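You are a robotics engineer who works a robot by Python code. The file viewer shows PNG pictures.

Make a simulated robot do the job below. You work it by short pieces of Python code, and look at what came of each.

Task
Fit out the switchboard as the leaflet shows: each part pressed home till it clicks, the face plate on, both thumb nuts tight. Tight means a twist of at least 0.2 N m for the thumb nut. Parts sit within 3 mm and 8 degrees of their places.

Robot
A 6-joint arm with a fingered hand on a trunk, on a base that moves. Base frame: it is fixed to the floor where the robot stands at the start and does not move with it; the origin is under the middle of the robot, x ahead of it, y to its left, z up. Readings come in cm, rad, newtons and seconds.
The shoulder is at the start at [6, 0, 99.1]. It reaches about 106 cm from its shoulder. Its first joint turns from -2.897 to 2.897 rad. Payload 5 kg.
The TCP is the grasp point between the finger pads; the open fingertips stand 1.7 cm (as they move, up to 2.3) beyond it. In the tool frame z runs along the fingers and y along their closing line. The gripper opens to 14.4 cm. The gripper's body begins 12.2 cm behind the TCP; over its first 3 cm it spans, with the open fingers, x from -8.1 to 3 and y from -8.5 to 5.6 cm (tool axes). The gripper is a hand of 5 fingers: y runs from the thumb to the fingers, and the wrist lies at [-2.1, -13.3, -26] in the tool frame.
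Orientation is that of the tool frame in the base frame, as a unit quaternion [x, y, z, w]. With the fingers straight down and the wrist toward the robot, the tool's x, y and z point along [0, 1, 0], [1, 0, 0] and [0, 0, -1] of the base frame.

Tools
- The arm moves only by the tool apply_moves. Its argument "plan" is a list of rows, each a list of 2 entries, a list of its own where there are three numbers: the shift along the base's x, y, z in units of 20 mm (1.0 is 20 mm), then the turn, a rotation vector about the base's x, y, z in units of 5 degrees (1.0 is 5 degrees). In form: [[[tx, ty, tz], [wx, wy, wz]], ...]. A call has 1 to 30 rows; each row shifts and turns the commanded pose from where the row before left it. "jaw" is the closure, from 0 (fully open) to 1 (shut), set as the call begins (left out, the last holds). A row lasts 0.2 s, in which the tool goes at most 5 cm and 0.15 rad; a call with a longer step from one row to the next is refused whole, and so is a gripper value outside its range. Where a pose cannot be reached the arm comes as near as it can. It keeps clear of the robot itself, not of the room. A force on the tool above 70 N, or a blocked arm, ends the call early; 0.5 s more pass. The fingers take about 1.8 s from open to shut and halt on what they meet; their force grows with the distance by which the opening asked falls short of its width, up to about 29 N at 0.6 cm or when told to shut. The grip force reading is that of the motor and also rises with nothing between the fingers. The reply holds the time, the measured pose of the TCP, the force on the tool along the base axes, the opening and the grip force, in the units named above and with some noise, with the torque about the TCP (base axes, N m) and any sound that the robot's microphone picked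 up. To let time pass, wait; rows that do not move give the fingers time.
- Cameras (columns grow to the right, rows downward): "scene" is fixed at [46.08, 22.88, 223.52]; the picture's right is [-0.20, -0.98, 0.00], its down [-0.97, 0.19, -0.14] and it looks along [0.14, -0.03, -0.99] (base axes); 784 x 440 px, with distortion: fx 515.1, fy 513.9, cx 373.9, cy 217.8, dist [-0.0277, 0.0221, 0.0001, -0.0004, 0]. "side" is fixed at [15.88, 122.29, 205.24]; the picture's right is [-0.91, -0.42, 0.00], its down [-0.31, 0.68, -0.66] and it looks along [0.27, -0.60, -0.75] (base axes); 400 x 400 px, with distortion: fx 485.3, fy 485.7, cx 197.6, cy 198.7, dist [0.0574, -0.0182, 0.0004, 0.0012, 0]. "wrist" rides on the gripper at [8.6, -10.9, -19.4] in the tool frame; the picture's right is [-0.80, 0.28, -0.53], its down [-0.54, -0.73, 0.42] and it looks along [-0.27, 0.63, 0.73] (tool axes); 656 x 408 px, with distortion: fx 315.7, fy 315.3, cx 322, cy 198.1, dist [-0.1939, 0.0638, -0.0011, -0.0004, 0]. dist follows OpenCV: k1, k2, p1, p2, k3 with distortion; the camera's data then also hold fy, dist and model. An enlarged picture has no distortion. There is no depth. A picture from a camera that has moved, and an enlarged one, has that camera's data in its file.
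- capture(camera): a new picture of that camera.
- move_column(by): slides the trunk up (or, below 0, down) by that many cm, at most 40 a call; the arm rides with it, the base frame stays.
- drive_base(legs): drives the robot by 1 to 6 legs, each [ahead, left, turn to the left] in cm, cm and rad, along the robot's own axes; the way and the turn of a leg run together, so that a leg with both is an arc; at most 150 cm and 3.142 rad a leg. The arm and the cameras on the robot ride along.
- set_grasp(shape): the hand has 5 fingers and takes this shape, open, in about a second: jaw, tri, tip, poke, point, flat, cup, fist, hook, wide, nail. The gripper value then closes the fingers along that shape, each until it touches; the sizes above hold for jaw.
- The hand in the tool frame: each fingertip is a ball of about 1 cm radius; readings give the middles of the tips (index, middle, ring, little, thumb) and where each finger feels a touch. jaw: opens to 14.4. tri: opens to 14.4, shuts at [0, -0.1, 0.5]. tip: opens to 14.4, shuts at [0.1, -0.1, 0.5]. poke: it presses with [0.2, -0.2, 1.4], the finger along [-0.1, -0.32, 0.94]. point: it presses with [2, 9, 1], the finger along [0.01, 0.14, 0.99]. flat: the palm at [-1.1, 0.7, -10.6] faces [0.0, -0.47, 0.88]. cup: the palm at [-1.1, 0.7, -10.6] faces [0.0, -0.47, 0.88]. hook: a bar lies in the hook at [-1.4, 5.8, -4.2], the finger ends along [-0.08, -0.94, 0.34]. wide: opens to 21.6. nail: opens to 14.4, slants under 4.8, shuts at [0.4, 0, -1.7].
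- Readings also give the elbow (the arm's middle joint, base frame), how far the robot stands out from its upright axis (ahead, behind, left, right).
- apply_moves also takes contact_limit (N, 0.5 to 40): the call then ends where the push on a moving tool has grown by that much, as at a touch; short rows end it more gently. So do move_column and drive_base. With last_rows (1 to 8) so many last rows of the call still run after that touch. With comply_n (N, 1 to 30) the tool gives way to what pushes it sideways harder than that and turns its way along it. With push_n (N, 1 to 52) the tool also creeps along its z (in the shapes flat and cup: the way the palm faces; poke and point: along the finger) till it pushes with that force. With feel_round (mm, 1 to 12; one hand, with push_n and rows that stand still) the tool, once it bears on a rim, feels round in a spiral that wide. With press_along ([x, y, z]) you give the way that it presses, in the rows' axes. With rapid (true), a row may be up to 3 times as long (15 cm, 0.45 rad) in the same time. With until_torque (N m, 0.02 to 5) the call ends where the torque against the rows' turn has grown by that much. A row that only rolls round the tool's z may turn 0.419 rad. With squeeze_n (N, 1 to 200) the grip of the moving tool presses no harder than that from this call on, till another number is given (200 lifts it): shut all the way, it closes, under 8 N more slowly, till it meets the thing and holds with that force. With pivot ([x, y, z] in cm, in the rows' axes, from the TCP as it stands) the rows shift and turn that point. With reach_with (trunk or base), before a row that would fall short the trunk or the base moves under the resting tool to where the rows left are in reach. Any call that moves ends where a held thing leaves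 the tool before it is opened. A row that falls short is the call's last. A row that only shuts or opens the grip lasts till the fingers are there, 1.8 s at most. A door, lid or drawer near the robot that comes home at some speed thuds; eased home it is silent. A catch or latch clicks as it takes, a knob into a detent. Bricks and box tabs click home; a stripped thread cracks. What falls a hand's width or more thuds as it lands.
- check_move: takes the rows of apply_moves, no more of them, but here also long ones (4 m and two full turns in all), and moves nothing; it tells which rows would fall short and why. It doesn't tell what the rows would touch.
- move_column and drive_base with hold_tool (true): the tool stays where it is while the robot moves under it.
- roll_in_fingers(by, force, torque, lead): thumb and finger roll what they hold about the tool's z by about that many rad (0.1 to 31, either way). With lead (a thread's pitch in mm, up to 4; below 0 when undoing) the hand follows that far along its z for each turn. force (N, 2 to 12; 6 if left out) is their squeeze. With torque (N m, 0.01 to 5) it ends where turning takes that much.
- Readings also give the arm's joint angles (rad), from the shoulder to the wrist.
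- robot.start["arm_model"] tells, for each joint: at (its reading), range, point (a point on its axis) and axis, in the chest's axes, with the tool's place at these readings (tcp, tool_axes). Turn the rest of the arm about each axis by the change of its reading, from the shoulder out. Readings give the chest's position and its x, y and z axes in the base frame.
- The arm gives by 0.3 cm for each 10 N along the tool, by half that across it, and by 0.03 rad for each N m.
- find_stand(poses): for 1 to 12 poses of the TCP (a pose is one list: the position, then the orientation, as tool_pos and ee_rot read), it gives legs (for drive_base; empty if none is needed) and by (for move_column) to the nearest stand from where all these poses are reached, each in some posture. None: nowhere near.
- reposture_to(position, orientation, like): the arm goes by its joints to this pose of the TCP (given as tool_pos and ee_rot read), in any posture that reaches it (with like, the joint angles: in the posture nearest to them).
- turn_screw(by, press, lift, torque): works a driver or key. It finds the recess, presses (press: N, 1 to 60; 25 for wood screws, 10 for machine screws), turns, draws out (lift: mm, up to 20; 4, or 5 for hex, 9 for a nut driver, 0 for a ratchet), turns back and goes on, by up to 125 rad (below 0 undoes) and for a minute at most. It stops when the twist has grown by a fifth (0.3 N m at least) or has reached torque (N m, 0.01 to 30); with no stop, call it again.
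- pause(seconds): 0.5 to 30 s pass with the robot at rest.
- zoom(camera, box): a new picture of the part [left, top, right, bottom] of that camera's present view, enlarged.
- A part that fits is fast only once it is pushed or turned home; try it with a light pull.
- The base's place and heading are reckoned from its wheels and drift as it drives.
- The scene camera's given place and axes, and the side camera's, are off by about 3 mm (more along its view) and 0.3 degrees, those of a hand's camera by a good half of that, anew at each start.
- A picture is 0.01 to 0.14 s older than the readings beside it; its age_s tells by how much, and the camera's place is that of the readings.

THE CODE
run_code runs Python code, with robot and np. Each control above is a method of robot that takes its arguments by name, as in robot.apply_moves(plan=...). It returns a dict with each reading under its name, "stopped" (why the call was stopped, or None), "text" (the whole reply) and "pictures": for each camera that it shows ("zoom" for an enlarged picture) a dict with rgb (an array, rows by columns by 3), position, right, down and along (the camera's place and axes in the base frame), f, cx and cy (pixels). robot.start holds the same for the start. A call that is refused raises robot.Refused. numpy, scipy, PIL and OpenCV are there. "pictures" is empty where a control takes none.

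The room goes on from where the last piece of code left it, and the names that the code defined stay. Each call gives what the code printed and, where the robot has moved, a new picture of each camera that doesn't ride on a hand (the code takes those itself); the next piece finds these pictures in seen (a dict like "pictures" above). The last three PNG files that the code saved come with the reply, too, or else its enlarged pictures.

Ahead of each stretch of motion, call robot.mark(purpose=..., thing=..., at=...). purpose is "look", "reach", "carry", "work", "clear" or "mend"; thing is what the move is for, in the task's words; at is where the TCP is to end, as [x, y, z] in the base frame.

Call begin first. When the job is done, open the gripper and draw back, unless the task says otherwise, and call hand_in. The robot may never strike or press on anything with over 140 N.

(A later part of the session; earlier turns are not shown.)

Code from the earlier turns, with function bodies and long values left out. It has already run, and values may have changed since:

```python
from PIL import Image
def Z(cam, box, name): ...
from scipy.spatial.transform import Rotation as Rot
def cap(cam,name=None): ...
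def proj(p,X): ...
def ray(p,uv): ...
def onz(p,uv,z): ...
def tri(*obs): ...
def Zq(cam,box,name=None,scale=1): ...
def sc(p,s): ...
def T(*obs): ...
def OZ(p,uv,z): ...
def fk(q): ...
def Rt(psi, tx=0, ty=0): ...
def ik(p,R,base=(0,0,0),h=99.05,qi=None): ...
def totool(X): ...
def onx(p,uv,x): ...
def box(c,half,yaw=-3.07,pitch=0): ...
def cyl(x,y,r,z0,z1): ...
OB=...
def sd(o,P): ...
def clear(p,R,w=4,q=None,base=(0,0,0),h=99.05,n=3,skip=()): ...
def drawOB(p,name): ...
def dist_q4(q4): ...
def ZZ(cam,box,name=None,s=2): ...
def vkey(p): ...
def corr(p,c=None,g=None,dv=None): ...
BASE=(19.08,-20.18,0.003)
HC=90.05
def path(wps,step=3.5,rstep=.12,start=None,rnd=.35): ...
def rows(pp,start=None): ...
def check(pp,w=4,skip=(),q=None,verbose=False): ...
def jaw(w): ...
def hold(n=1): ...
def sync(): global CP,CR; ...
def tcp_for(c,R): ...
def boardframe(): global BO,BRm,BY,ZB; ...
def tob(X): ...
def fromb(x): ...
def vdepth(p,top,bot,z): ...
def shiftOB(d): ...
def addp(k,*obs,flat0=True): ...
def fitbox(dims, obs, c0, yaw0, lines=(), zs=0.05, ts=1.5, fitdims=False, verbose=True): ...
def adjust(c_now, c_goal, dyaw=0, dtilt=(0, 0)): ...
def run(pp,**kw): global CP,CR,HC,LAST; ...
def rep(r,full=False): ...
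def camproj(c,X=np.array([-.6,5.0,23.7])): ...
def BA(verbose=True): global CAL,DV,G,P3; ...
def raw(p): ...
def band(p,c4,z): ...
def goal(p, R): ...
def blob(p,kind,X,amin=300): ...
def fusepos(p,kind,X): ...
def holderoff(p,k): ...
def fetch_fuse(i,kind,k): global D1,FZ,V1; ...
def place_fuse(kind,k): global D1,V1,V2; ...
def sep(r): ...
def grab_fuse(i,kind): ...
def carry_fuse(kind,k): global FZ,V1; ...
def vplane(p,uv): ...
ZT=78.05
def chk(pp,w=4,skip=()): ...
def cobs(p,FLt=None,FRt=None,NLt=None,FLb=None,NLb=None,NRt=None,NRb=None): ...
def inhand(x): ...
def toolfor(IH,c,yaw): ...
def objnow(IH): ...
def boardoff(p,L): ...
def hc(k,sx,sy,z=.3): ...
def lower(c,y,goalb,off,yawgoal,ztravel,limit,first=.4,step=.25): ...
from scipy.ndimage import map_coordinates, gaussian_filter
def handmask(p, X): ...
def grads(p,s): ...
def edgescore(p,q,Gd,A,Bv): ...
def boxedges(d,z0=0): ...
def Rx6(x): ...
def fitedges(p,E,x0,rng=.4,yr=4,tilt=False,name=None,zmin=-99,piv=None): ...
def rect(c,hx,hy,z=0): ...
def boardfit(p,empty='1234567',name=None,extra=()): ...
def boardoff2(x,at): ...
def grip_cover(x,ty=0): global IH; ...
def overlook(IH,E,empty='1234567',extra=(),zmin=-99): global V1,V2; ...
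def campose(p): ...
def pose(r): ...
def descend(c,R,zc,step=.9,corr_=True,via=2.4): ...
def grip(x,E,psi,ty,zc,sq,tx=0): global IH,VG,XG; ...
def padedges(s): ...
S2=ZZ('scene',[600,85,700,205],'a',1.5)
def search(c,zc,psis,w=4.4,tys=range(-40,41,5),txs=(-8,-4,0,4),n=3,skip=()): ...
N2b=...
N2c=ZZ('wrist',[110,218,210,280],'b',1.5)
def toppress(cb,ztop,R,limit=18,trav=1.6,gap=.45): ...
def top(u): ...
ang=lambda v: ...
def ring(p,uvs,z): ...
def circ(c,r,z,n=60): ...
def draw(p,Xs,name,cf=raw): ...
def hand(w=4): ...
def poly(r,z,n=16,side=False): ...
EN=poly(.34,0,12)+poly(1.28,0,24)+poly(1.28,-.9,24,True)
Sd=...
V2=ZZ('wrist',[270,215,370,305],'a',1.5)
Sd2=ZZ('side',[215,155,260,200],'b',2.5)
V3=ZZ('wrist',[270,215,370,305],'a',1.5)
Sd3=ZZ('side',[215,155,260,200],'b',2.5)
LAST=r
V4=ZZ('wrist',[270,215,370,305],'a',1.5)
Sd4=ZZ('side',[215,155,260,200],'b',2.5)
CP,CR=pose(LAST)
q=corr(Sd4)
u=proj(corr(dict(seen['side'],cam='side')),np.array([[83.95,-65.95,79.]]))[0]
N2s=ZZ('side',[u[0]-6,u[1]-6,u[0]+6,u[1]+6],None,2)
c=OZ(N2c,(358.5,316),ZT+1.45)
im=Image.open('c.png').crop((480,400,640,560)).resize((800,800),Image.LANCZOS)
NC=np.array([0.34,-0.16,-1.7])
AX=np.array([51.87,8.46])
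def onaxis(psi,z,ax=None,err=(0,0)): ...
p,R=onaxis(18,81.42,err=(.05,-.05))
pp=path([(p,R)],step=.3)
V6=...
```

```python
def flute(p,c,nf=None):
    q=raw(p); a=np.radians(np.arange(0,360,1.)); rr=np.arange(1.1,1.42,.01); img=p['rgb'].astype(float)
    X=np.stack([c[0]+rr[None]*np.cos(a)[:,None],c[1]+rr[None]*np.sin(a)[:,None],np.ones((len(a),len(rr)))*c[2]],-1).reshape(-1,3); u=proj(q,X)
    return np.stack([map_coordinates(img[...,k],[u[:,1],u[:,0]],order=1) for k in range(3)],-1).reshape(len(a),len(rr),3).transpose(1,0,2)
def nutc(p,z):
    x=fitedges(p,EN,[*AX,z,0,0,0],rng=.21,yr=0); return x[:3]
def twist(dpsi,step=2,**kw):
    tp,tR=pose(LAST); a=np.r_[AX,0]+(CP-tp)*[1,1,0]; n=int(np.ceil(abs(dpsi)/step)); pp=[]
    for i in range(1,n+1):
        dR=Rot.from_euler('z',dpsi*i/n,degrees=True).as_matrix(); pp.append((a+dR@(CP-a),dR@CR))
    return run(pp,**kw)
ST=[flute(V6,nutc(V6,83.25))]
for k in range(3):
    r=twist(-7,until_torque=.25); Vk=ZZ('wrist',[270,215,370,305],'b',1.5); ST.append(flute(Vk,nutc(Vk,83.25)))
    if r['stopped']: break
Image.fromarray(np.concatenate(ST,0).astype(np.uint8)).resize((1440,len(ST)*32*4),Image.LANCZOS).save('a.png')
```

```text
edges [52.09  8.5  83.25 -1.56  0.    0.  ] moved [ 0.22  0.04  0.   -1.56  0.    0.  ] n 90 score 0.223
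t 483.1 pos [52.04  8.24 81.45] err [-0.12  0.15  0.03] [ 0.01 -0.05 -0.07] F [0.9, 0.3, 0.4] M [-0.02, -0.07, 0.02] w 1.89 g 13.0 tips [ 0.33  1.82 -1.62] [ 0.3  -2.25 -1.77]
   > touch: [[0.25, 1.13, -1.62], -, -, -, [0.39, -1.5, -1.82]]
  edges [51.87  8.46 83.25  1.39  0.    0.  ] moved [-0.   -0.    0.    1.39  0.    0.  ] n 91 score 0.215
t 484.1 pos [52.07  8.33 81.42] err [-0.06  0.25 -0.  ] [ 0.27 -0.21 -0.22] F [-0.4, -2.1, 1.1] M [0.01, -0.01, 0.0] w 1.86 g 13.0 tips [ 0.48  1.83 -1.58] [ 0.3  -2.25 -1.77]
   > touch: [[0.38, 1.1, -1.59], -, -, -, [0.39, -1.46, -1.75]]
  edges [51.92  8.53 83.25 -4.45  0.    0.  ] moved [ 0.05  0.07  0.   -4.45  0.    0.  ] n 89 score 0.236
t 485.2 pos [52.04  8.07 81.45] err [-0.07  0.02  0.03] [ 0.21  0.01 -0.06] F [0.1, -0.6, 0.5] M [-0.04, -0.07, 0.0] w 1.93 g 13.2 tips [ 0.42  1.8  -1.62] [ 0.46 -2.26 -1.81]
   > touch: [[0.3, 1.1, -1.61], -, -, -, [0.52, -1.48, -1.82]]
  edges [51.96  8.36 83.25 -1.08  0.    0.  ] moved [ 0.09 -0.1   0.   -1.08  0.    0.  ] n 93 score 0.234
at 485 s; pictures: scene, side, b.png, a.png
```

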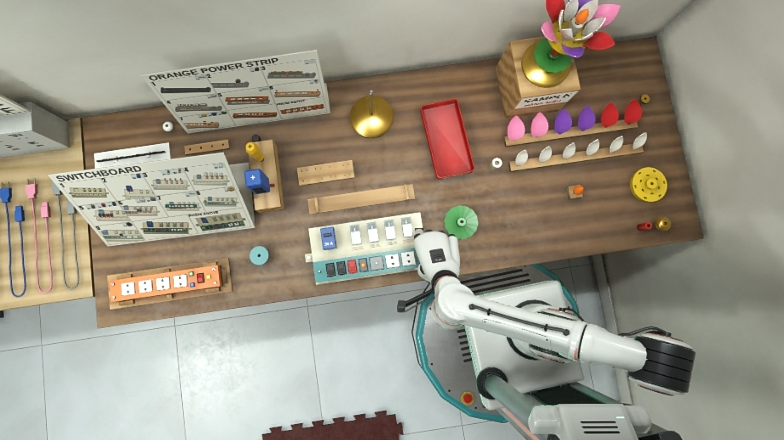

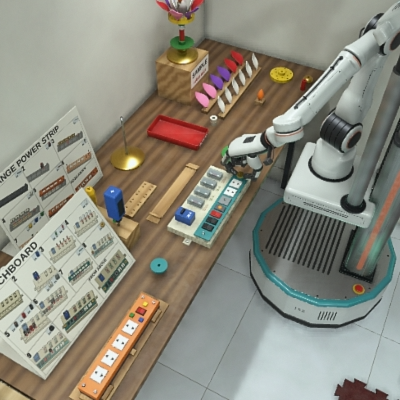

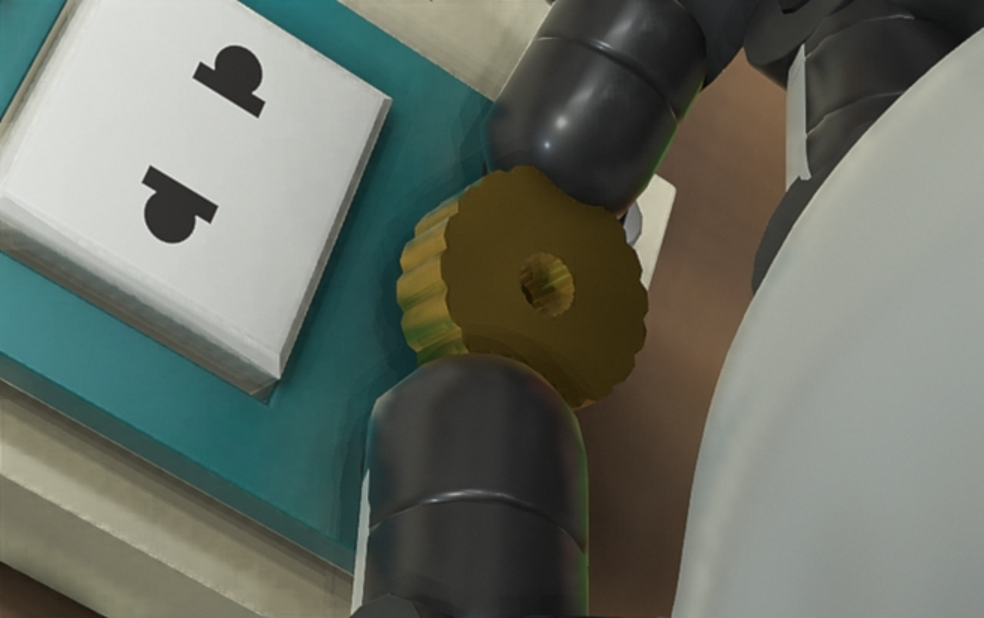

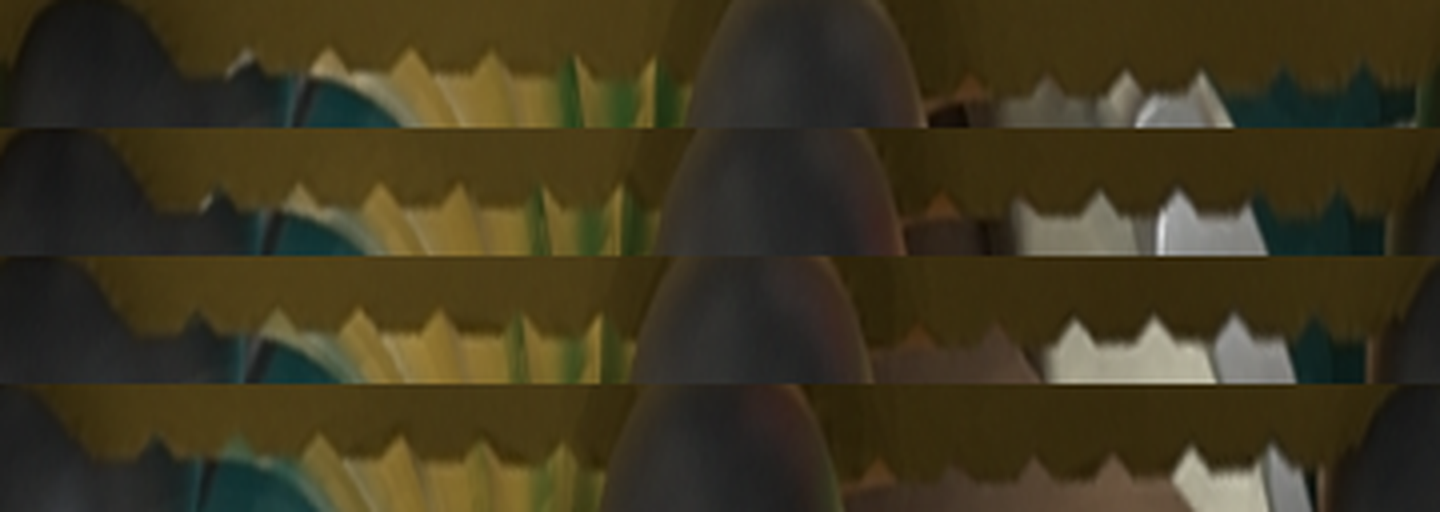

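```python
r=robot.roll_in_fingers(by=12,force=8,lead=0.05); LAST=r; print(r['text'])
V7=ZZ('wrist',[270,215,370,305],'a',1.5); Sd7=ZZ('side',[215,155,260,200],'b',2.5)
```

```text
clock: 546.9
tool_pos: [51.11, 7.19, 81.14]
ee_rot: [0.932, 0.362, 0.01, -0.007]
wrist_force: [-1.7, 1.1, 7.0]
mean force: [-2.35, -4.72, 4.76]
moment: [0.1, 0.09, -0.04]
width: 3.22
grip_force: 0.1
shape: nail
fingertips: [[0.28, 2.64, -1.58], [-1.13, -0.63, -6.66], [-3.58, -0.99, -7.89], [-5.11, -1.09, -8.79], [0.34, -2.79, -1.63]]
touch: [-, -, -, -, [-0.23, -2.03, -0.61]]
joint angles: [-1.161, -0.07, 0.0, 2.199, -1.077, 1.597, 1.77]
elbow: [25.68, -18.93, 126.04]
trunk travel left (down, up): [-31.0, 28.0]
robot x, y, heading: [19.13, -20.18, 0.003]
stands out: [38.7, 31.9, 43.8, 31.9]
chest position: [19.17, -20.1, 90.2]
chest axes: [[1.0, 0.0032, 0.0002], [-0.0032, 1.0, -0.0011], [-0.0002, 0.0011, 1.0]]
fingers rolled: 9.268
strokes: 15
at 547 s; pictures: scene, side, a.png, b.png
```

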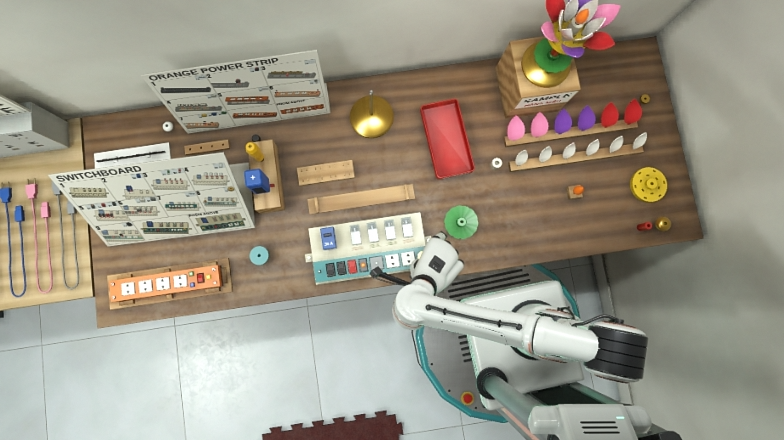

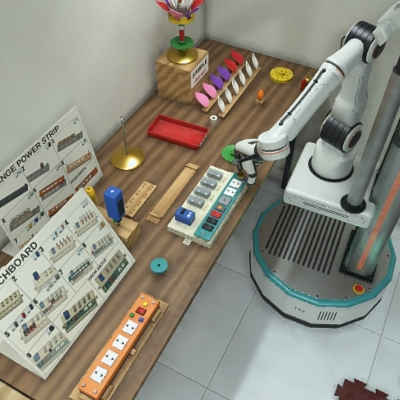

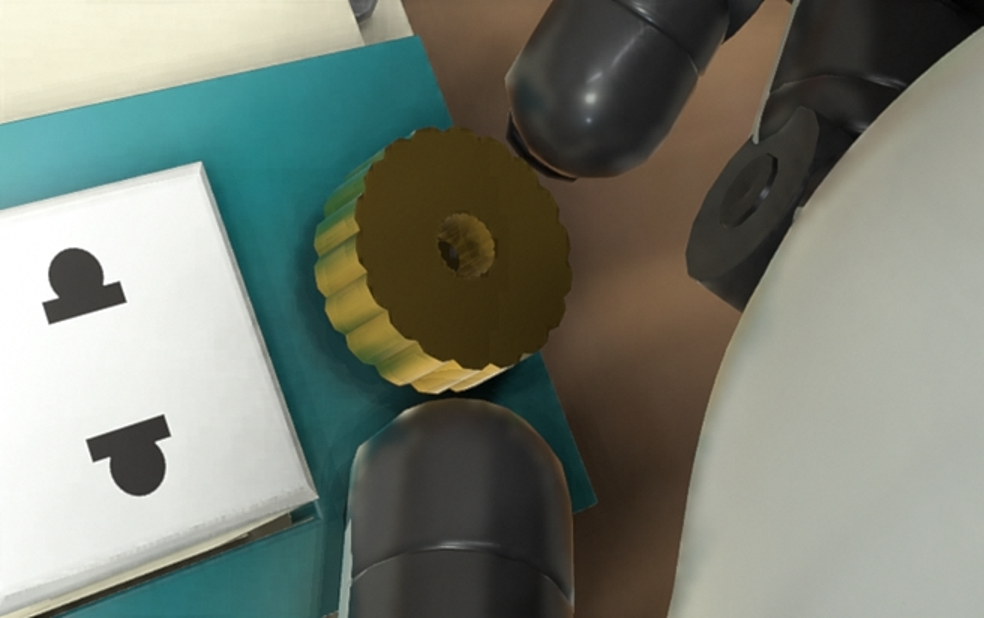

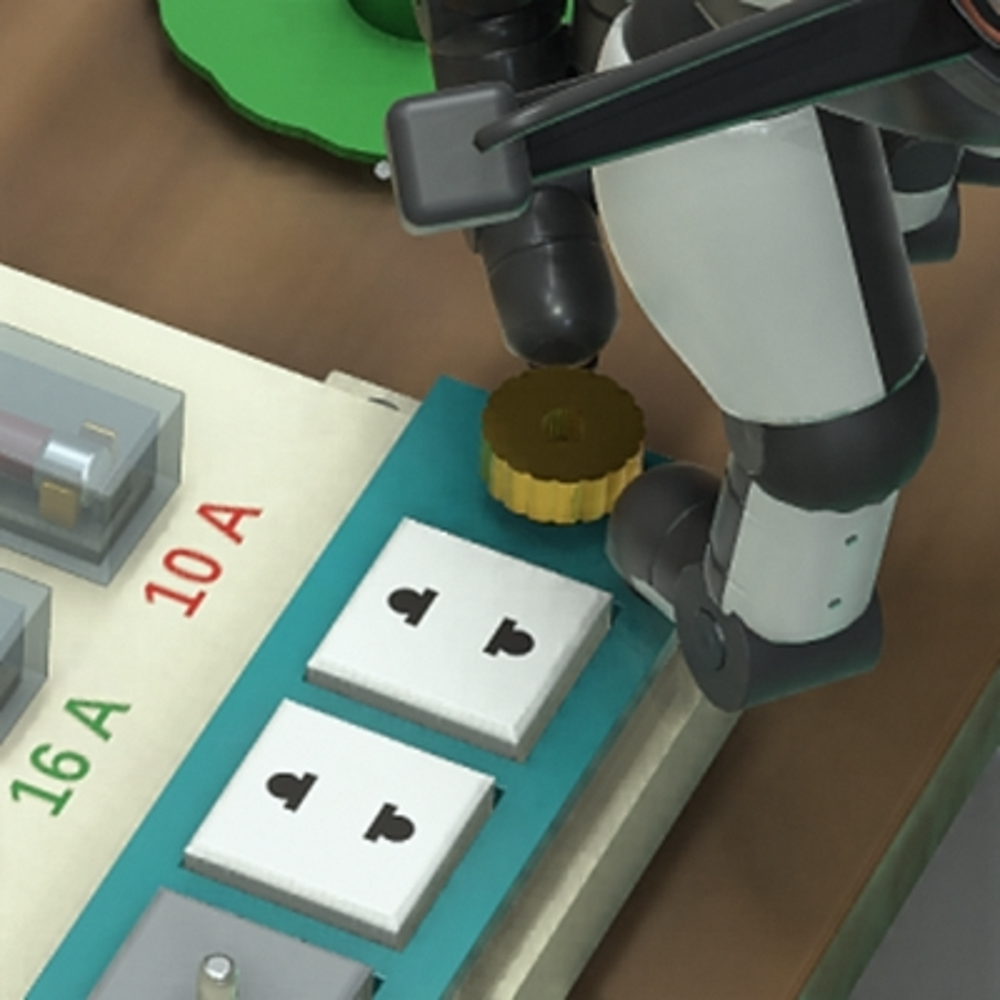

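```python
CP,CR=pose(LAST); print(CP)
robot.mark(purpose='mend',thing='thumb nut',at=[52.1,8.1,81.4])
pa=onaxis(-40,81.75); pb=onaxis(-15,81.7); pc=onaxis(16,81.5,err=(.05,-.1)); pd=onaxis(16,81.4,err=(.05,-.1))
pp=path([(CP+[0,0,.5],CR),pa,pb,pc,pd],step=.5,rstep=.14)
if chk(pp,3.5):
    r=run(pp,jaw=jaw(3.6))
    robot.mark(purpose='work',thing='thumb nut',at=list(pd[0]))
    r=run(hold(3),jaw=1,squeeze_n=200); V6=ZZ('wrist',[270,215,370,305],'b',1.5)
    ST=[flute(V6,nutc(V6,83.12))]
    for k in range(3):
        r=twist(-7,until_torque=.25); Vk=ZZ('wrist',[270,215,370,305],'b',1.5); ST.append(flute(Vk,nutc(Vk,83.12)))
        if r['stopped']: break
    Image.fromarray(np.concatenate(ST,0).astype(np.uint8)).resize((1440,len(ST)*32*4),Image.LANCZOS).save('a.png')
```

```text
[51.09  7.19 81.19]
rows 12 ikerr 0.00 maxdq 0.15 min|q6| 0.77 qend [-0.98 -0.42  2.5  -0.89  0.77  0.98] [(0.4, 'plate', 'tip', (52, 8, 81)), (0.5, 'sock', 'tip', (52, 8, 82)), (1.1, 'covers', 'idx', (52, 8, 82)), (1.2, 'studR', 'tip', (52, 8, 81))]
every row is in reach
t 549.8 pos [52.24  8.11 81.49] err [0.07 0.04 0.09] [0.01 0.11 0.2 ] F [-0.1, 0.4, 0.4] M [0.03, 0.02, 0.0] w 3.62 g 0.0 tips [ 0.31  2.83 -1.52] [ 0.18 -3.11 -1.67]
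t 551.9 pos [52.22  8.31 81.47] err [0.05 0.23 0.07] [-0.03  0.05  0.17] F [-1.4, 0.8, -0.1] M [-0.02, -0.07, 0.06] w 1.85 g 29.0 tips [ 0.38  1.67 -1.68] [ 0.22 -2.31 -1.81]
   > mean force: [-0.23, 0.18, 0.19]
   > touch: [[0.34, 1.09, -1.66], -, -, -, [0.29, -1.52, -1.81]]
  edges [52.02  8.52 83.12  0.12  0.    0.  ] moved [0.15 0.06 0.   0.12 0.   0.  ] n 81 score 0.207
t 553.2 pos [52.22  8.13 81.42] err [0.08 0.09 0.02] [ 0.04 -0.29  0.04] F [-2.5, 0.4, -0.8] M [-0.02, -0.05, 0.04] w 1.83 g 28.6 tips [ 0.54  1.75 -1.58] [ 0.31 -2.29 -1.77]
   > touch: [[0.51, 1.1, -1.54], -, -, -, [0.15, -1.62, -1.88]]
  edges [51.96  8.42 83.12 -8.37  0.    0.  ] moved [ 0.09 -0.04  0.   -8.37  0.    0.  ] n 91 score 0.224
t 554.3 pos [52.19  8.1  81.44] err [0.08 0.1  0.04] [ 0.14 -0.51  0.29] F [-0.1, 0.7, 0.9] M [-0.01, -0.07, 0.09] w 1.83 g 28.9 tips [ 0.4   1.68 -1.69] [ 0.15 -2.31 -1.88]
   > touch: [[0.4, 0.97, -1.73], -, -, -, [0.22, -1.55, -1.94]]
  edges [52.03  8.37 83.12 -8.35  0.    0.  ] moved [ 0.16 -0.09  0.   -8.35  0.    0.  ] n 88 score 0.224
t 555.3 pos [52.14  8.23 81.43] err [0.08 0.27 0.03] [ 0.06 -0.01  0.39] F [1.1, 0.4, 1.3] M [0.01, -0.02, 0.21] w 1.79 g 28.9 tips [ 0.46  1.73 -1.7 ] [ 0.04 -2.27 -1.91]
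   > touch: [[0.4, 0.99, -1.71], -, -, -, [0.09, -1.4, -1.96]]
  edges [52.03  8.53 83.12 -8.21  0.    0.  ] moved [ 0.16  0.07  0.   -8.21  0.    0.  ] n 81 score 0.228
at 555 s; pictures: scene, side, b.png, a.png
```

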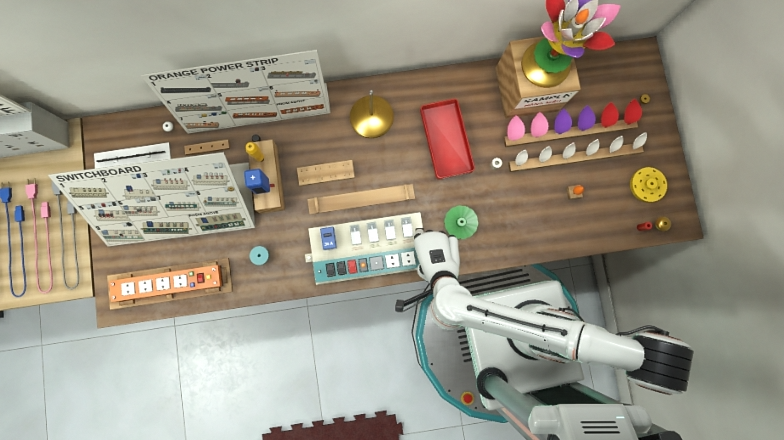

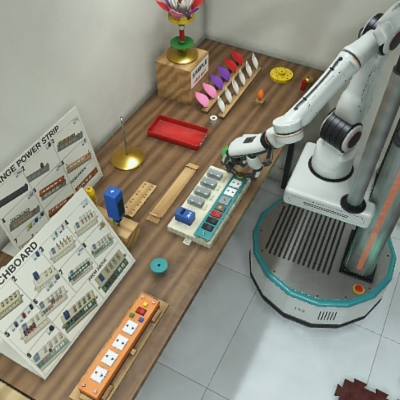

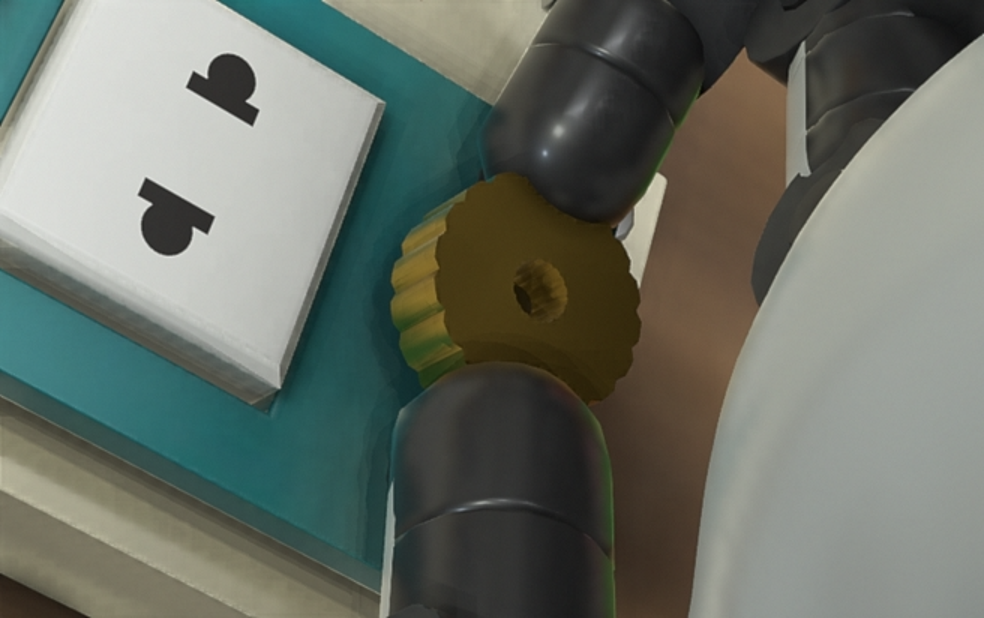

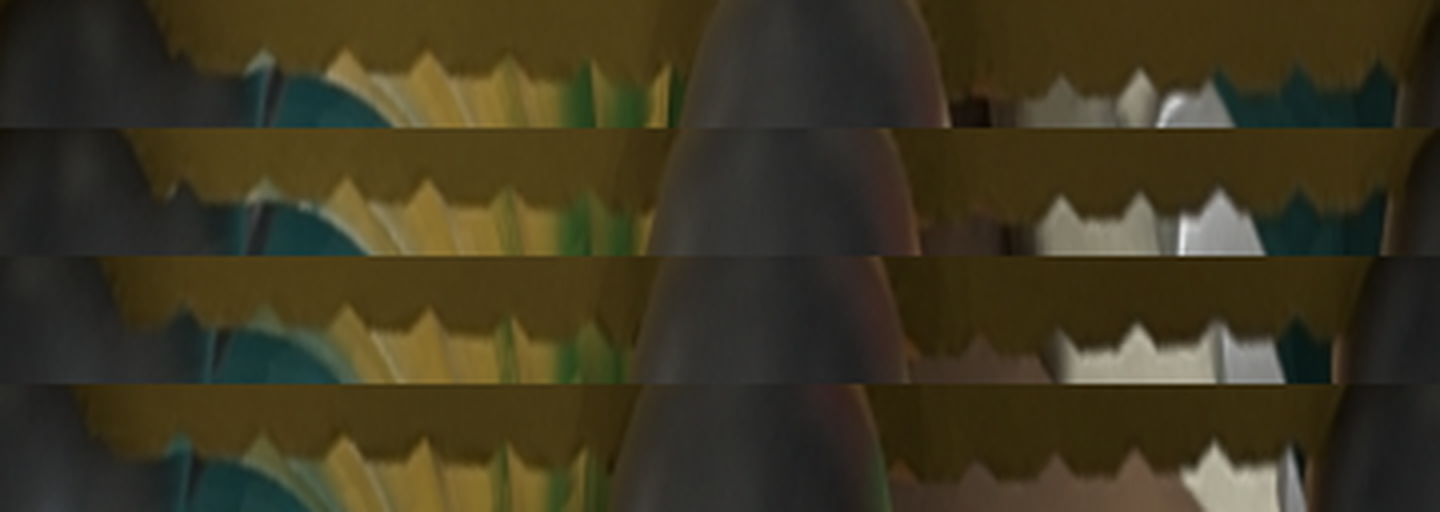

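```python
for k in range(4):
    r=twist(-3.5,step=1.75); Vk=ZZ('wrist',[270,215,370,305],'b',1.5); ST.append(flute(Vk,nutc(Vk,83.12)))
    if r['stopped'] or r['moment'][2]>=.29: break
Image.fromarray(np.concatenate(ST,0).astype(np.uint8)).resize((1440,len(ST)*32*3),Image.LANCZOS).save('a.png')
```

```text
t 556.0 pos [52.22  8.05 81.39] err [ 0.18  0.11 -0.01] [ 0.01 -0.21  0.61] F [-3.0, -0.5, 1.7] M [0.02, -0.07, 0.22] w 1.74 g 29.3 tips [ 0.36  1.57 -1.71] [ 0.04 -2.27 -1.91]
   > touch: [[0.26, 1.01, -1.65], -, -, -, [0.19, -1.51, -1.81]]
  edges [52.07  8.37 83.12 -0.6   0.    0.  ] moved [ 0.2  -0.09  0.   -0.6   0.    0.  ] n 76 score 0.233
t 556.8 pos [52.06  8.13 81.44] err [0.05 0.2  0.04] [ 0.19 -0.01  0.62] F [-0.7, -1.1, -0.2] M [0.03, -0.08, 0.26] w 1.76 g 29.3 tips [ 0.41  1.65 -1.68] [ 0.04 -2.27 -1.91]
   > touch: [[0.31, 1.02, -1.69], -, -, -, [0.3, -1.56, -1.84]]
  edges [51.94  8.45 83.12  3.65  0.    0.  ] moved [ 0.07 -0.01  0.    3.65  0.    0.  ] n 86 score 0.226
t 558.3 pos [52.1   7.86 81.58] err [ 0.1  -0.05  0.18] [ 0.1  -0.09  0.41] F [-1.9, 1.3, -0.4] M [-0.01, -0.08, 0.29] w 1.72 g 29.3 tips [ 0.38  1.68 -1.6 ] [ 0.2  -2.25 -1.8 ]
   > touch: [[0.34, 1.07, -1.55], -, -, -, [0.4, -1.5, -1.79]]
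  edges [52.06  8.21 83.12  0.66  0.    0.  ] moved [ 0.19 -0.25  0.    0.66  0.    0.  ] n 87 score 0.203
at 558 s; pictures: scene, side, b.png, a.png
```

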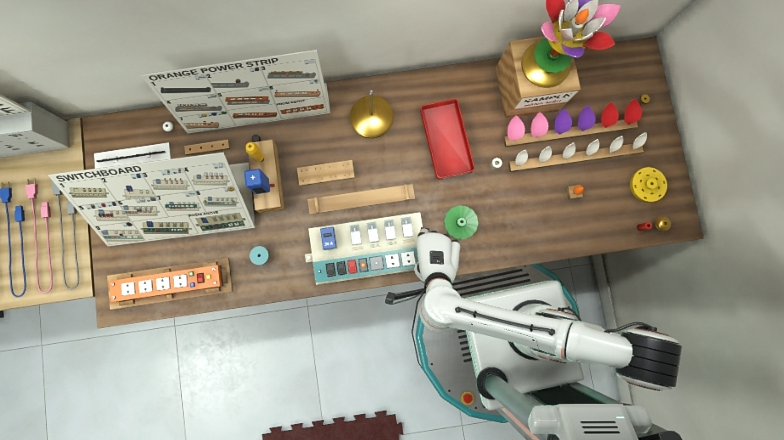

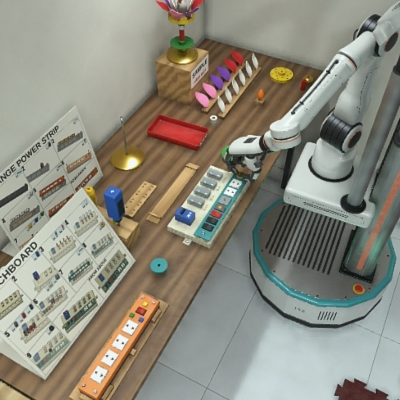

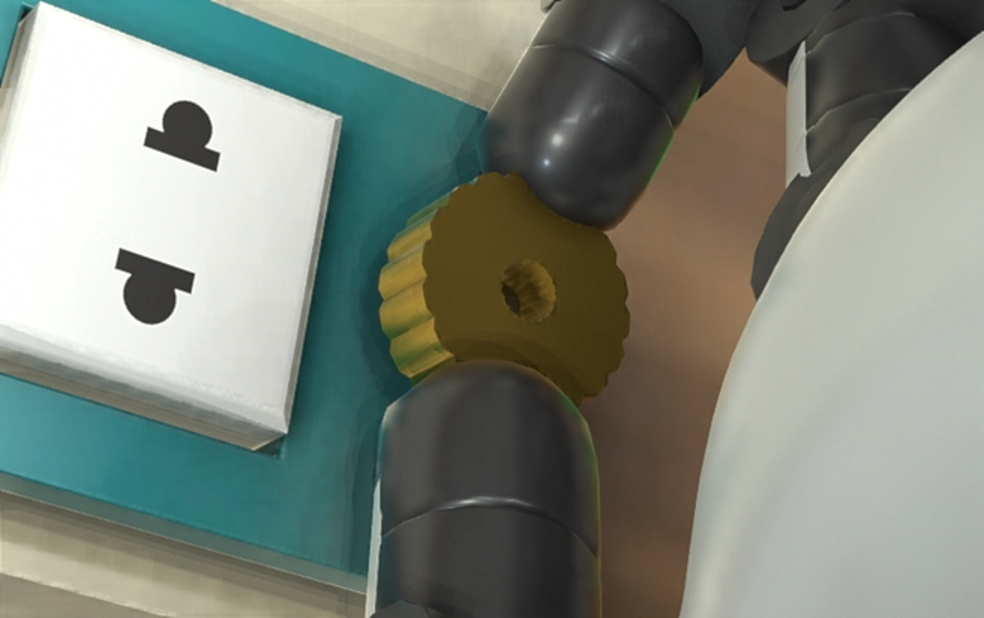

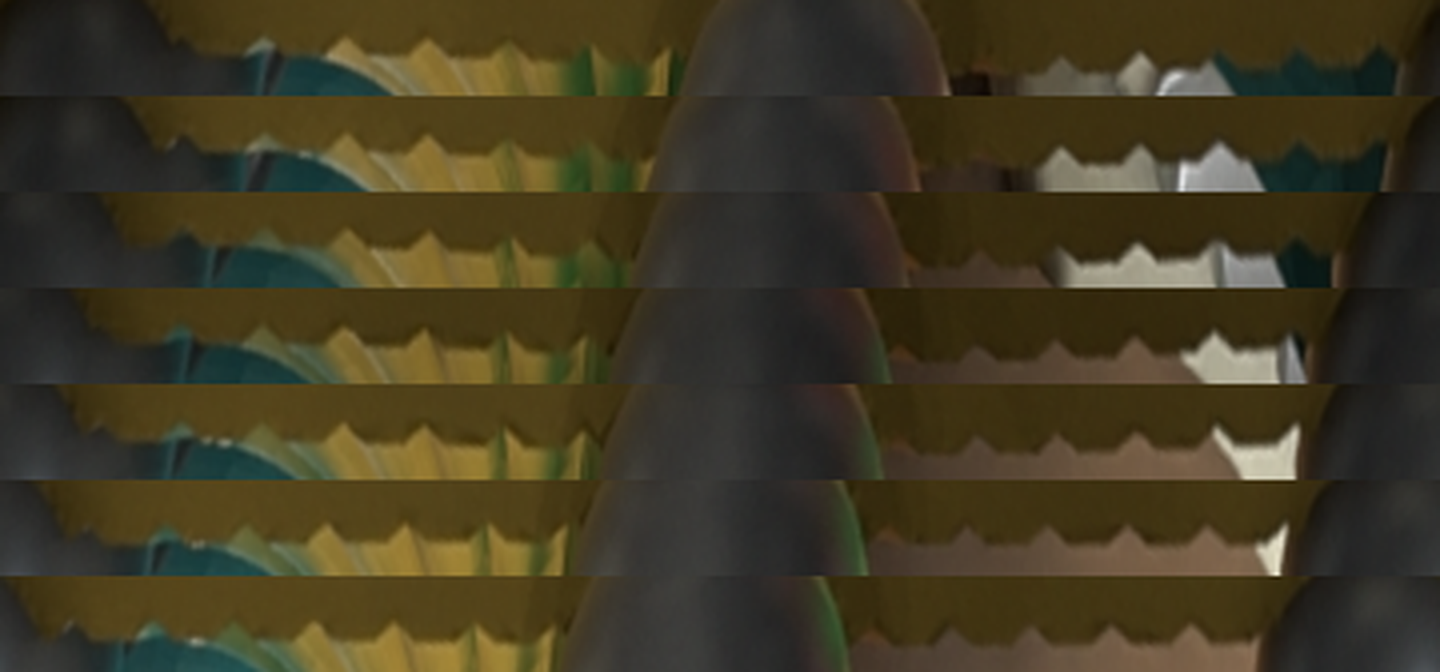

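```python
r=twist(-5,step=1.7,until_torque=.12); Vk=ZZ('wrist',[270,215,370,305],'b',1.5); ST.append(flute(Vk,nutc(Vk,83.12)))
Image.fromarray(np.concatenate(ST[-4:],0).astype(np.uint8)).resize((1440,4*32*3),Image.LANCZOS).save('a.png')
Sd8=ZZ('side',[215,155,260,200],'c',2.5)
for psi in (-20,-35,-50,-65,-80,-95,-110):
    R=Rt(psi); p=np.array([83.95,-65.98,ZT+1.15])-R@NC; print(psi,clear(p,R,3.5,n=3,skip=('table',)),clear(p+[0,0,4],R,3.5,n=2,skip=('table',)),clear(p+[0,0,8],R,3.5,n=2,skip=('table',)))
```

```text
t 559.3 pos [51.75  7.62 81.45] err [-0.19 -0.28  0.05] [ 0.16 -0.13 -0.13] F [-4.4, -6.5, 1.6] M [0.07, -0.14, 0.08] w 1.69 g 28.9 tips [ 0.38  1.68 -1.6 ] [ 0.34 -2.24 -1.72]
   > touch: [[0.67, 1.0, -1.64], -, -, -, [0.59, -1.5, -1.75]]
  edges [51.88  8.36 83.12  0.51  0.    0.  ] moved [ 0.01 -0.1   0.    0.51  0.    0.  ] n 109 score 0.214
-20 [(-0.9, 'rightwall', 'palm'), (1.1, 'pA6', 'thumb'), (1.2, 'rackA', 'thumb')] [(-0.9, 'rightwall', 'palm'), (1.6, 'pA6', 'thumb')] [(-0.9, 'rightwall', 'palm'), (2.6, 'pA6', 'tip')]
-35 [(-1.0, 'rightwall', 'palm'), (-0.1, 'pA6', 'thumb'), (0.2, 'rackA', 'thumb')] [(-1.0, 'rightwall', 'palm'), (0.2, 'pA6', 'thumb')] [(-1.0, 'rightwall', 'palm'), (1.9, 'pA6', 'tip')]
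-50 [(-1.2, 'pA6', 'thumb'), (-0.5, 'rightwall', 'palm'), (0.4, 'rackA', 'thumb')] [(-1.0, 'pA6', 'thumb'), (-0.5, 'rightwall', 'palm')] [(-0.5, 'rightwall', 'palm'), (1.2, 'pA6', 'tip')]
-65 [(-2.2, 'pA6', 'thumb'), (0.3, 'rightwall', 'palm'), (1.5, 'rackA', 'thumb')] [(-1.9, 'pA6', 'thumb'), (0.3, 'rightwall', 'palm')] [(0.3, 'rightwall', 'palm'), (0.8, 'pA6', 'tip')]
-80 [(-1.9, 'pA6', 'thumb'), (1.6, 'rightwall', 'palm'), (2.8, 'rackA', 'thumb')] [(-1.5, 'pA6', 'thumb'), (1.6, 'rightwall', 'palm')] [(0.9, 'pA6', 'tip'), (1.6, 'rightwall', 'palm')]
-95 [(-0.8, 'pA6', 'thumb'), (1.8, 'rightwall', 'idx'), (4.2, 'pA5', 'thumb')] [(-0.4, 'pA6', 'thumb'), (1.8, 'rightwall', 'idx')] [(1.4, 'pA6', 'tip'), (1.8, 'rightwall', 'idx')]
-110 [(0.5, 'pA6', 'thumb'), (1.9, 'rightwall', 'idx'), (3.5, 'rackA', 'curl')] [(0.9, 'pA6', 'thumb'), (1.9, 'rightwall', 'idx')] [(1.9, 'rightwall', 'idx'), (2.0, 'pA6', 'tip')]
at 559 s; pictures: scene, side, b.png, a.png, c.png
```

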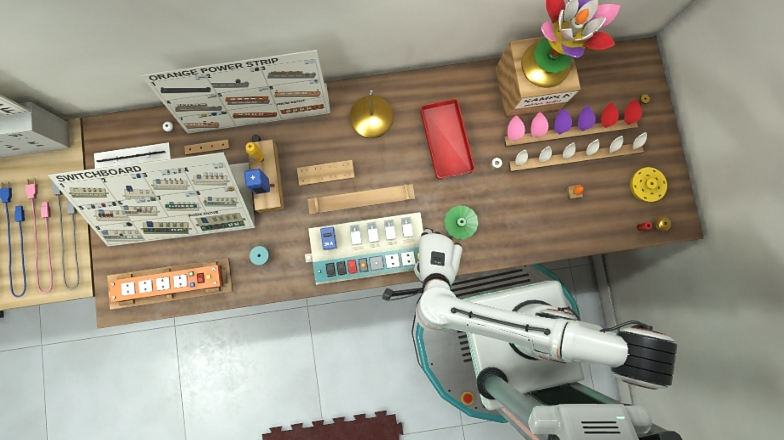

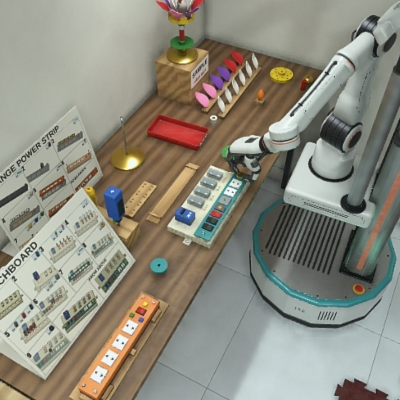

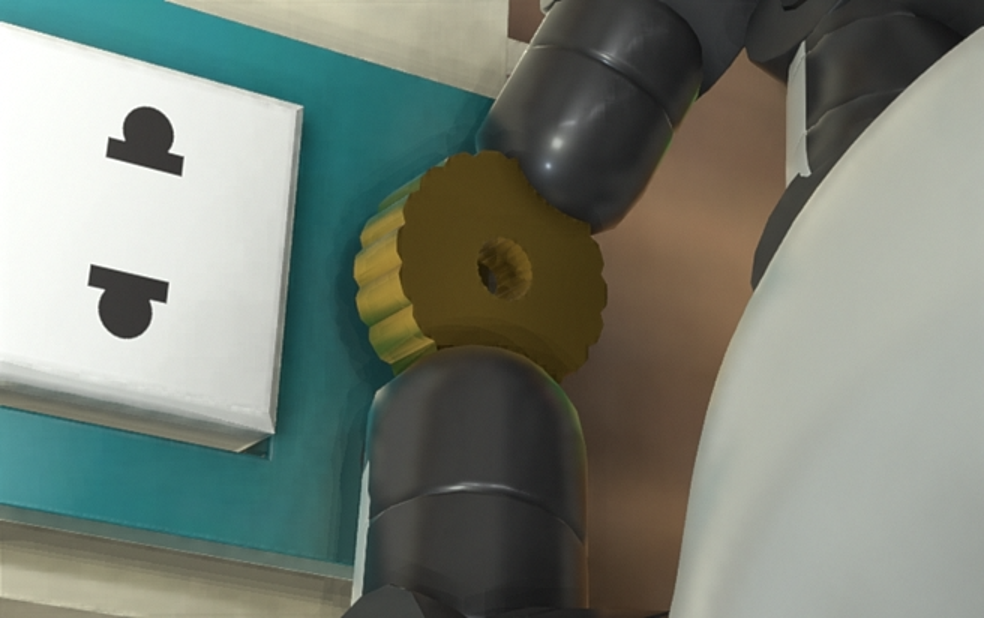

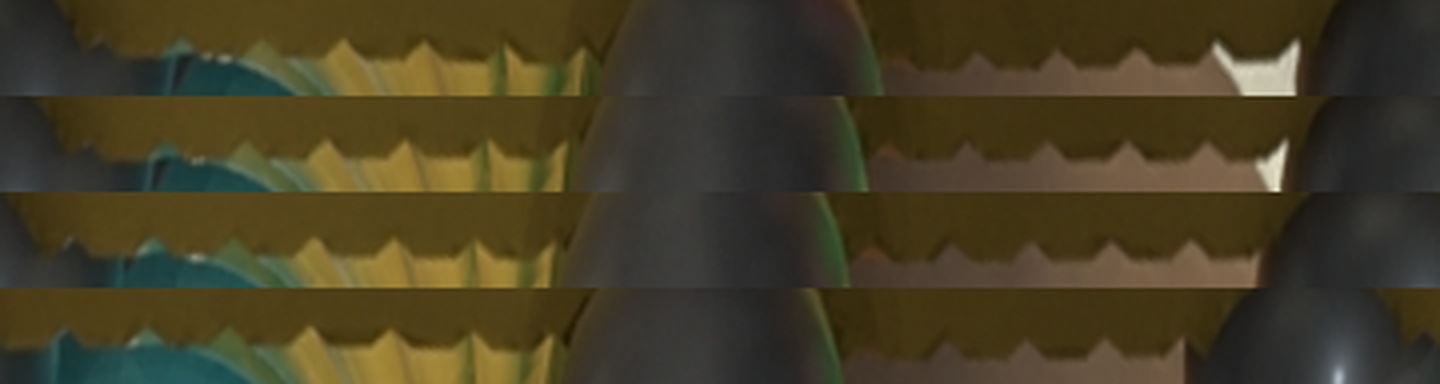

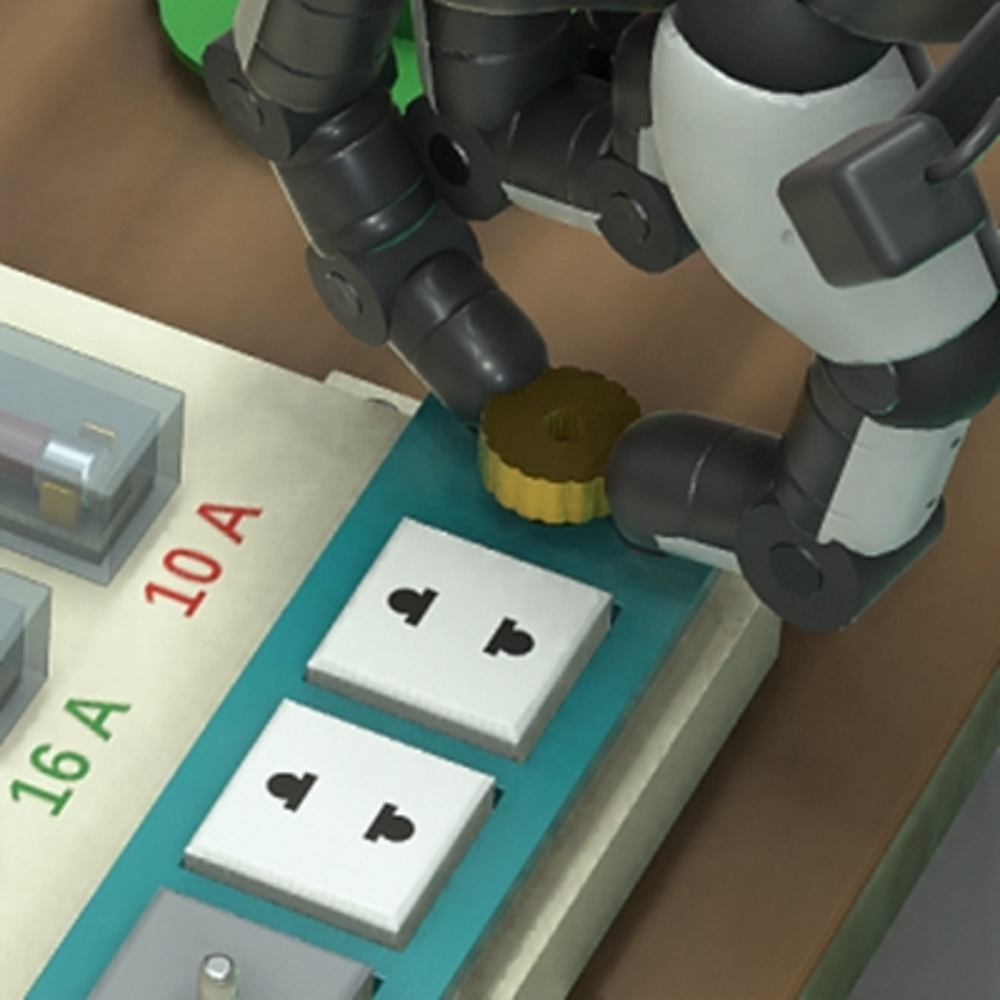

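```python
for ty_ in (0,-6,-12):
  for psi in (-5,-15,-105,-112,-118,-124,-130):
    R=Rt(psi,0,ty_); p=np.array([83.95,-65.98,ZT+1.15])-R@NC
    q,e=ik(p,R,BASE,HC,np.array([.54,.64,0,1.19,-1.28,1.68,.96]) if psi<-90 else np.array([.54,.49,0,1.4,-.08,.68,0]))
    print(ty_,psi,round(e,2),clear(p,R,3.4,q,BASE,HC,n=3,skip=('table',)),clear(p+[0,0,4],R,3.4,n=2,skip=('table',)),clear(p+[0,0,8],R,3.4,n=1,skip=('table',)))
def obdraw(p,keys,name):
    Xs=[]
    for k in keys:
        o=OB[k]; L=[]
        for ax in range(3):
            for s1 in(1,-1):
                for s2 in(1,-1):
                    for t in np.linspace(-1,1,15):
                        v=np.zeros(3); v[ax]=t; v[(ax+1)%3]=s1; v[(ax+2)%3]=s2; L.append(o[1]+o[3]@(v*o[2]))
        Xs.append(np.array(L))
    draw(p,Xs,name,corr)
obdraw(N2b,['pA6','pB6'],'a'); obdraw(S2,['pA6','pB6'],'b')
```

```text
0 -5 0.0 [(-1.2, 'rightwall', 'arm'), (2.1, 'pA6', 'thumb'), (2.6, 'rackA', 'thumb')] [(-0.3, 'rightwall', 'palm'), (2.9, 'pA6', 'thumb')] [(-0.3, 'rightwall', 'palm')]
0 -15 0.0 [(-0.8, 'rightwall', 'palm'), (1.4, 'pA6', 'thumb'), (1.7, 'rackA', 'thumb')] [(-0.8, 'rightwall', 'palm'), (2.0, 'pA6', 'thumb')] [(-0.8, 'rightwall', 'palm')]
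0 -105 0.0 [(0.1, 'pA6', 'thumb'), (1.9, 'rightwall', 'idx'), (3.8, 'rackA', 'curl')] [(0.4, 'pA6', 'thumb'), (1.9, 'rightwall', 'idx')] [(1.9, 'pA6', 'tip')]
0 -112 0.0 [(0.6, 'pA6', 'thumb'), (2.0, 'rightwall', 'idx'), (3.4, 'rackA', 'curl')] [(1.0, 'pA6', 'tip'), (2.0, 'rightwall', 'idx')] [(2.0, 'rightwall', 'idx')]
0 -118 0.0 [(0.7, 'pA6', 'curl'), (2.1, 'rightwall', 'idx'), (3.2, 'rackA', 'curl')] [(1.3, 'pA6', 'tip'), (2.1, 'rightwall', 'idx')] [(2.1, 'rightwall', 'idx')]
0 -124 0.0 [(0.3, 'pA6', 'curl'), (2.3, 'rightwall', 'idx'), (3.0, 'rackA', 'curl')] [(1.6, 'pA6', 'tip'), (2.3, 'rightwall', 'idx')] [(2.3, 'rightwall', 'idx')]
0 -130 0.0 [(-0.3, 'pA6', 'curl'), (2.6, 'rightwall', 'idx'), (2.9, 'pB6', 'curl')] [(1.7, 'pA6', 'curl'), (2.6, 'rightwall', 'idx')] [(2.6, 'rightwall', 'idx')]
-6 -5 0.0 [(0.7, 'rightwall', 'curl'), (1.5, 'pA6', 'thumb'), (2.5, 'rackA', 'thumb')] [(0.7, 'rightwall', 'curl'), (2.8, 'pA6', 'thumb')] [(0.7, 'rightwall', 'curl')]
-6 -15 0.0 [(0.3, 'rightwall', 'curl'), (0.8, 'pA6', 'thumb'), (1.6, 'rackA', 'thumb')] [(0.3, 'rightwall', 'curl'), (1.9, 'pA6', 'thumb')] [(0.3, 'rightwall', 'curl')]
-6 -105 0.0 [(0.7, 'pA6', 'thumb'), (1.8, 'rightwall', 'idx'), (4.3, 'rackA', 'curl')] [(0.5, 'pA6', 'thumb'), (1.8, 'rightwall', 'idx')] [(1.8, 'rightwall', 'idx')]
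-6 -112 0.0 [(1.2, 'pA6', 'thumb'), (1.9, 'rightwall', 'idx'), (4.0, 'backwall', 'cam')] [(1.0, 'pA6', 'tip'), (1.9, 'rightwall', 'idx')] [(1.9, 'rightwall', 'idx')]
-6 -118 0.0 [(1.0, 'pA6', 'curl'), (2.0, 'rightwall', 'idx'), (3.3, 'backwall', 'cam')] [(1.3, 'pA6', 'tip'), (2.0, 'rightwall', 'idx')] [(2.0, 'rightwall', 'idx')]
-6 -124 0.0 [(0.5, 'pA6', 'curl'), (2.2, 'rightwall', 'idx'), (2.7, 'backwall', 'cam')] [(1.7, 'pA6', 'tip'), (2.2, 'rightwall', 'idx')] [(2.2, 'rightwall', 'idx')]
-6 -130 0.4 [(0.0, 'pA6', 'curl'), (2.3, 'backwall', 'cam'), (2.3, 'rightwall', 'idx')] [(1.8, 'pA6', 'curl'), (2.3, 'backwall', 'cam')] [(2.3, 'backwall', 'cam')]
-12 -5 0.0 [(0.9, 'pA6', 'thumb'), (1.3, 'rightwall', 'curl'), (2.4, 'rackA', 'thumb')] [(1.3, 'rightwall', 'curl'), (2.8, 'pA6', 'thumb')] [(1.3, 'rightwall', 'curl')]
-12 -15 0.0 [(0.2, 'pA6', 'thumb'), (0.9, 'rightwall', 'curl'), (1.5, 'rackA', 'thumb')] [(0.9, 'rightwall', 'curl'), (1.9, 'pA6', 'thumb')] [(0.9, 'rightwall', 'curl')]
-12 -105 0.0 [(1.2, 'pA6', 'thumb'), (1.7, 'rightwall', 'idx'), (3.3, 'backwall', 'cam')] [(0.6, 'pA6', 'thumb'), (1.7, 'rightwall', 'idx')] [(1.7, 'rightwall', 'idx')]
-12 -112 0.0 [(1.4, 'pA6', 'curl'), (1.7, 'rightwall', 'idx'), (2.3, 'backwall', 'cam')] [(1.0, 'pA6', 'tip'), (1.7, 'rightwall', 'idx')] [(1.7, 'rightwall', 'idx')]
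-12 -118 0.28 [(1.0, 'pA6', 'curl'), (1.7, 'backwall', 'cam'), (1.8, 'rightwall', 'idx')] [(1.4, 'pA6', 'tip'), (1.7, 'backwall', 'cam')] [(1.7, 'backwall', 'cam')]
-12 -124 1.06 [(0.6, 'pA6', 'curl'), (1.2, 'backwall', 'cam'), (1.8, 'rightwall', 'idx')] [(1.2, 'backwall', 'cam'), (1.7, 'pA6', 'tip')] [(1.2, 'backwall', 'cam')]
-12 -130 1.83 [(0.2, 'pA6', 'curl'), (0.9, 'backwall', 'cam'), (1.8, 'rightwall', 'idx')] [(0.9, 'backwall', 'cam'), (1.8, 'rightwall', 'idx')] [(0.9, 'backwall', 'cam')]
at 559 s; pictures: a.png, b.png
```

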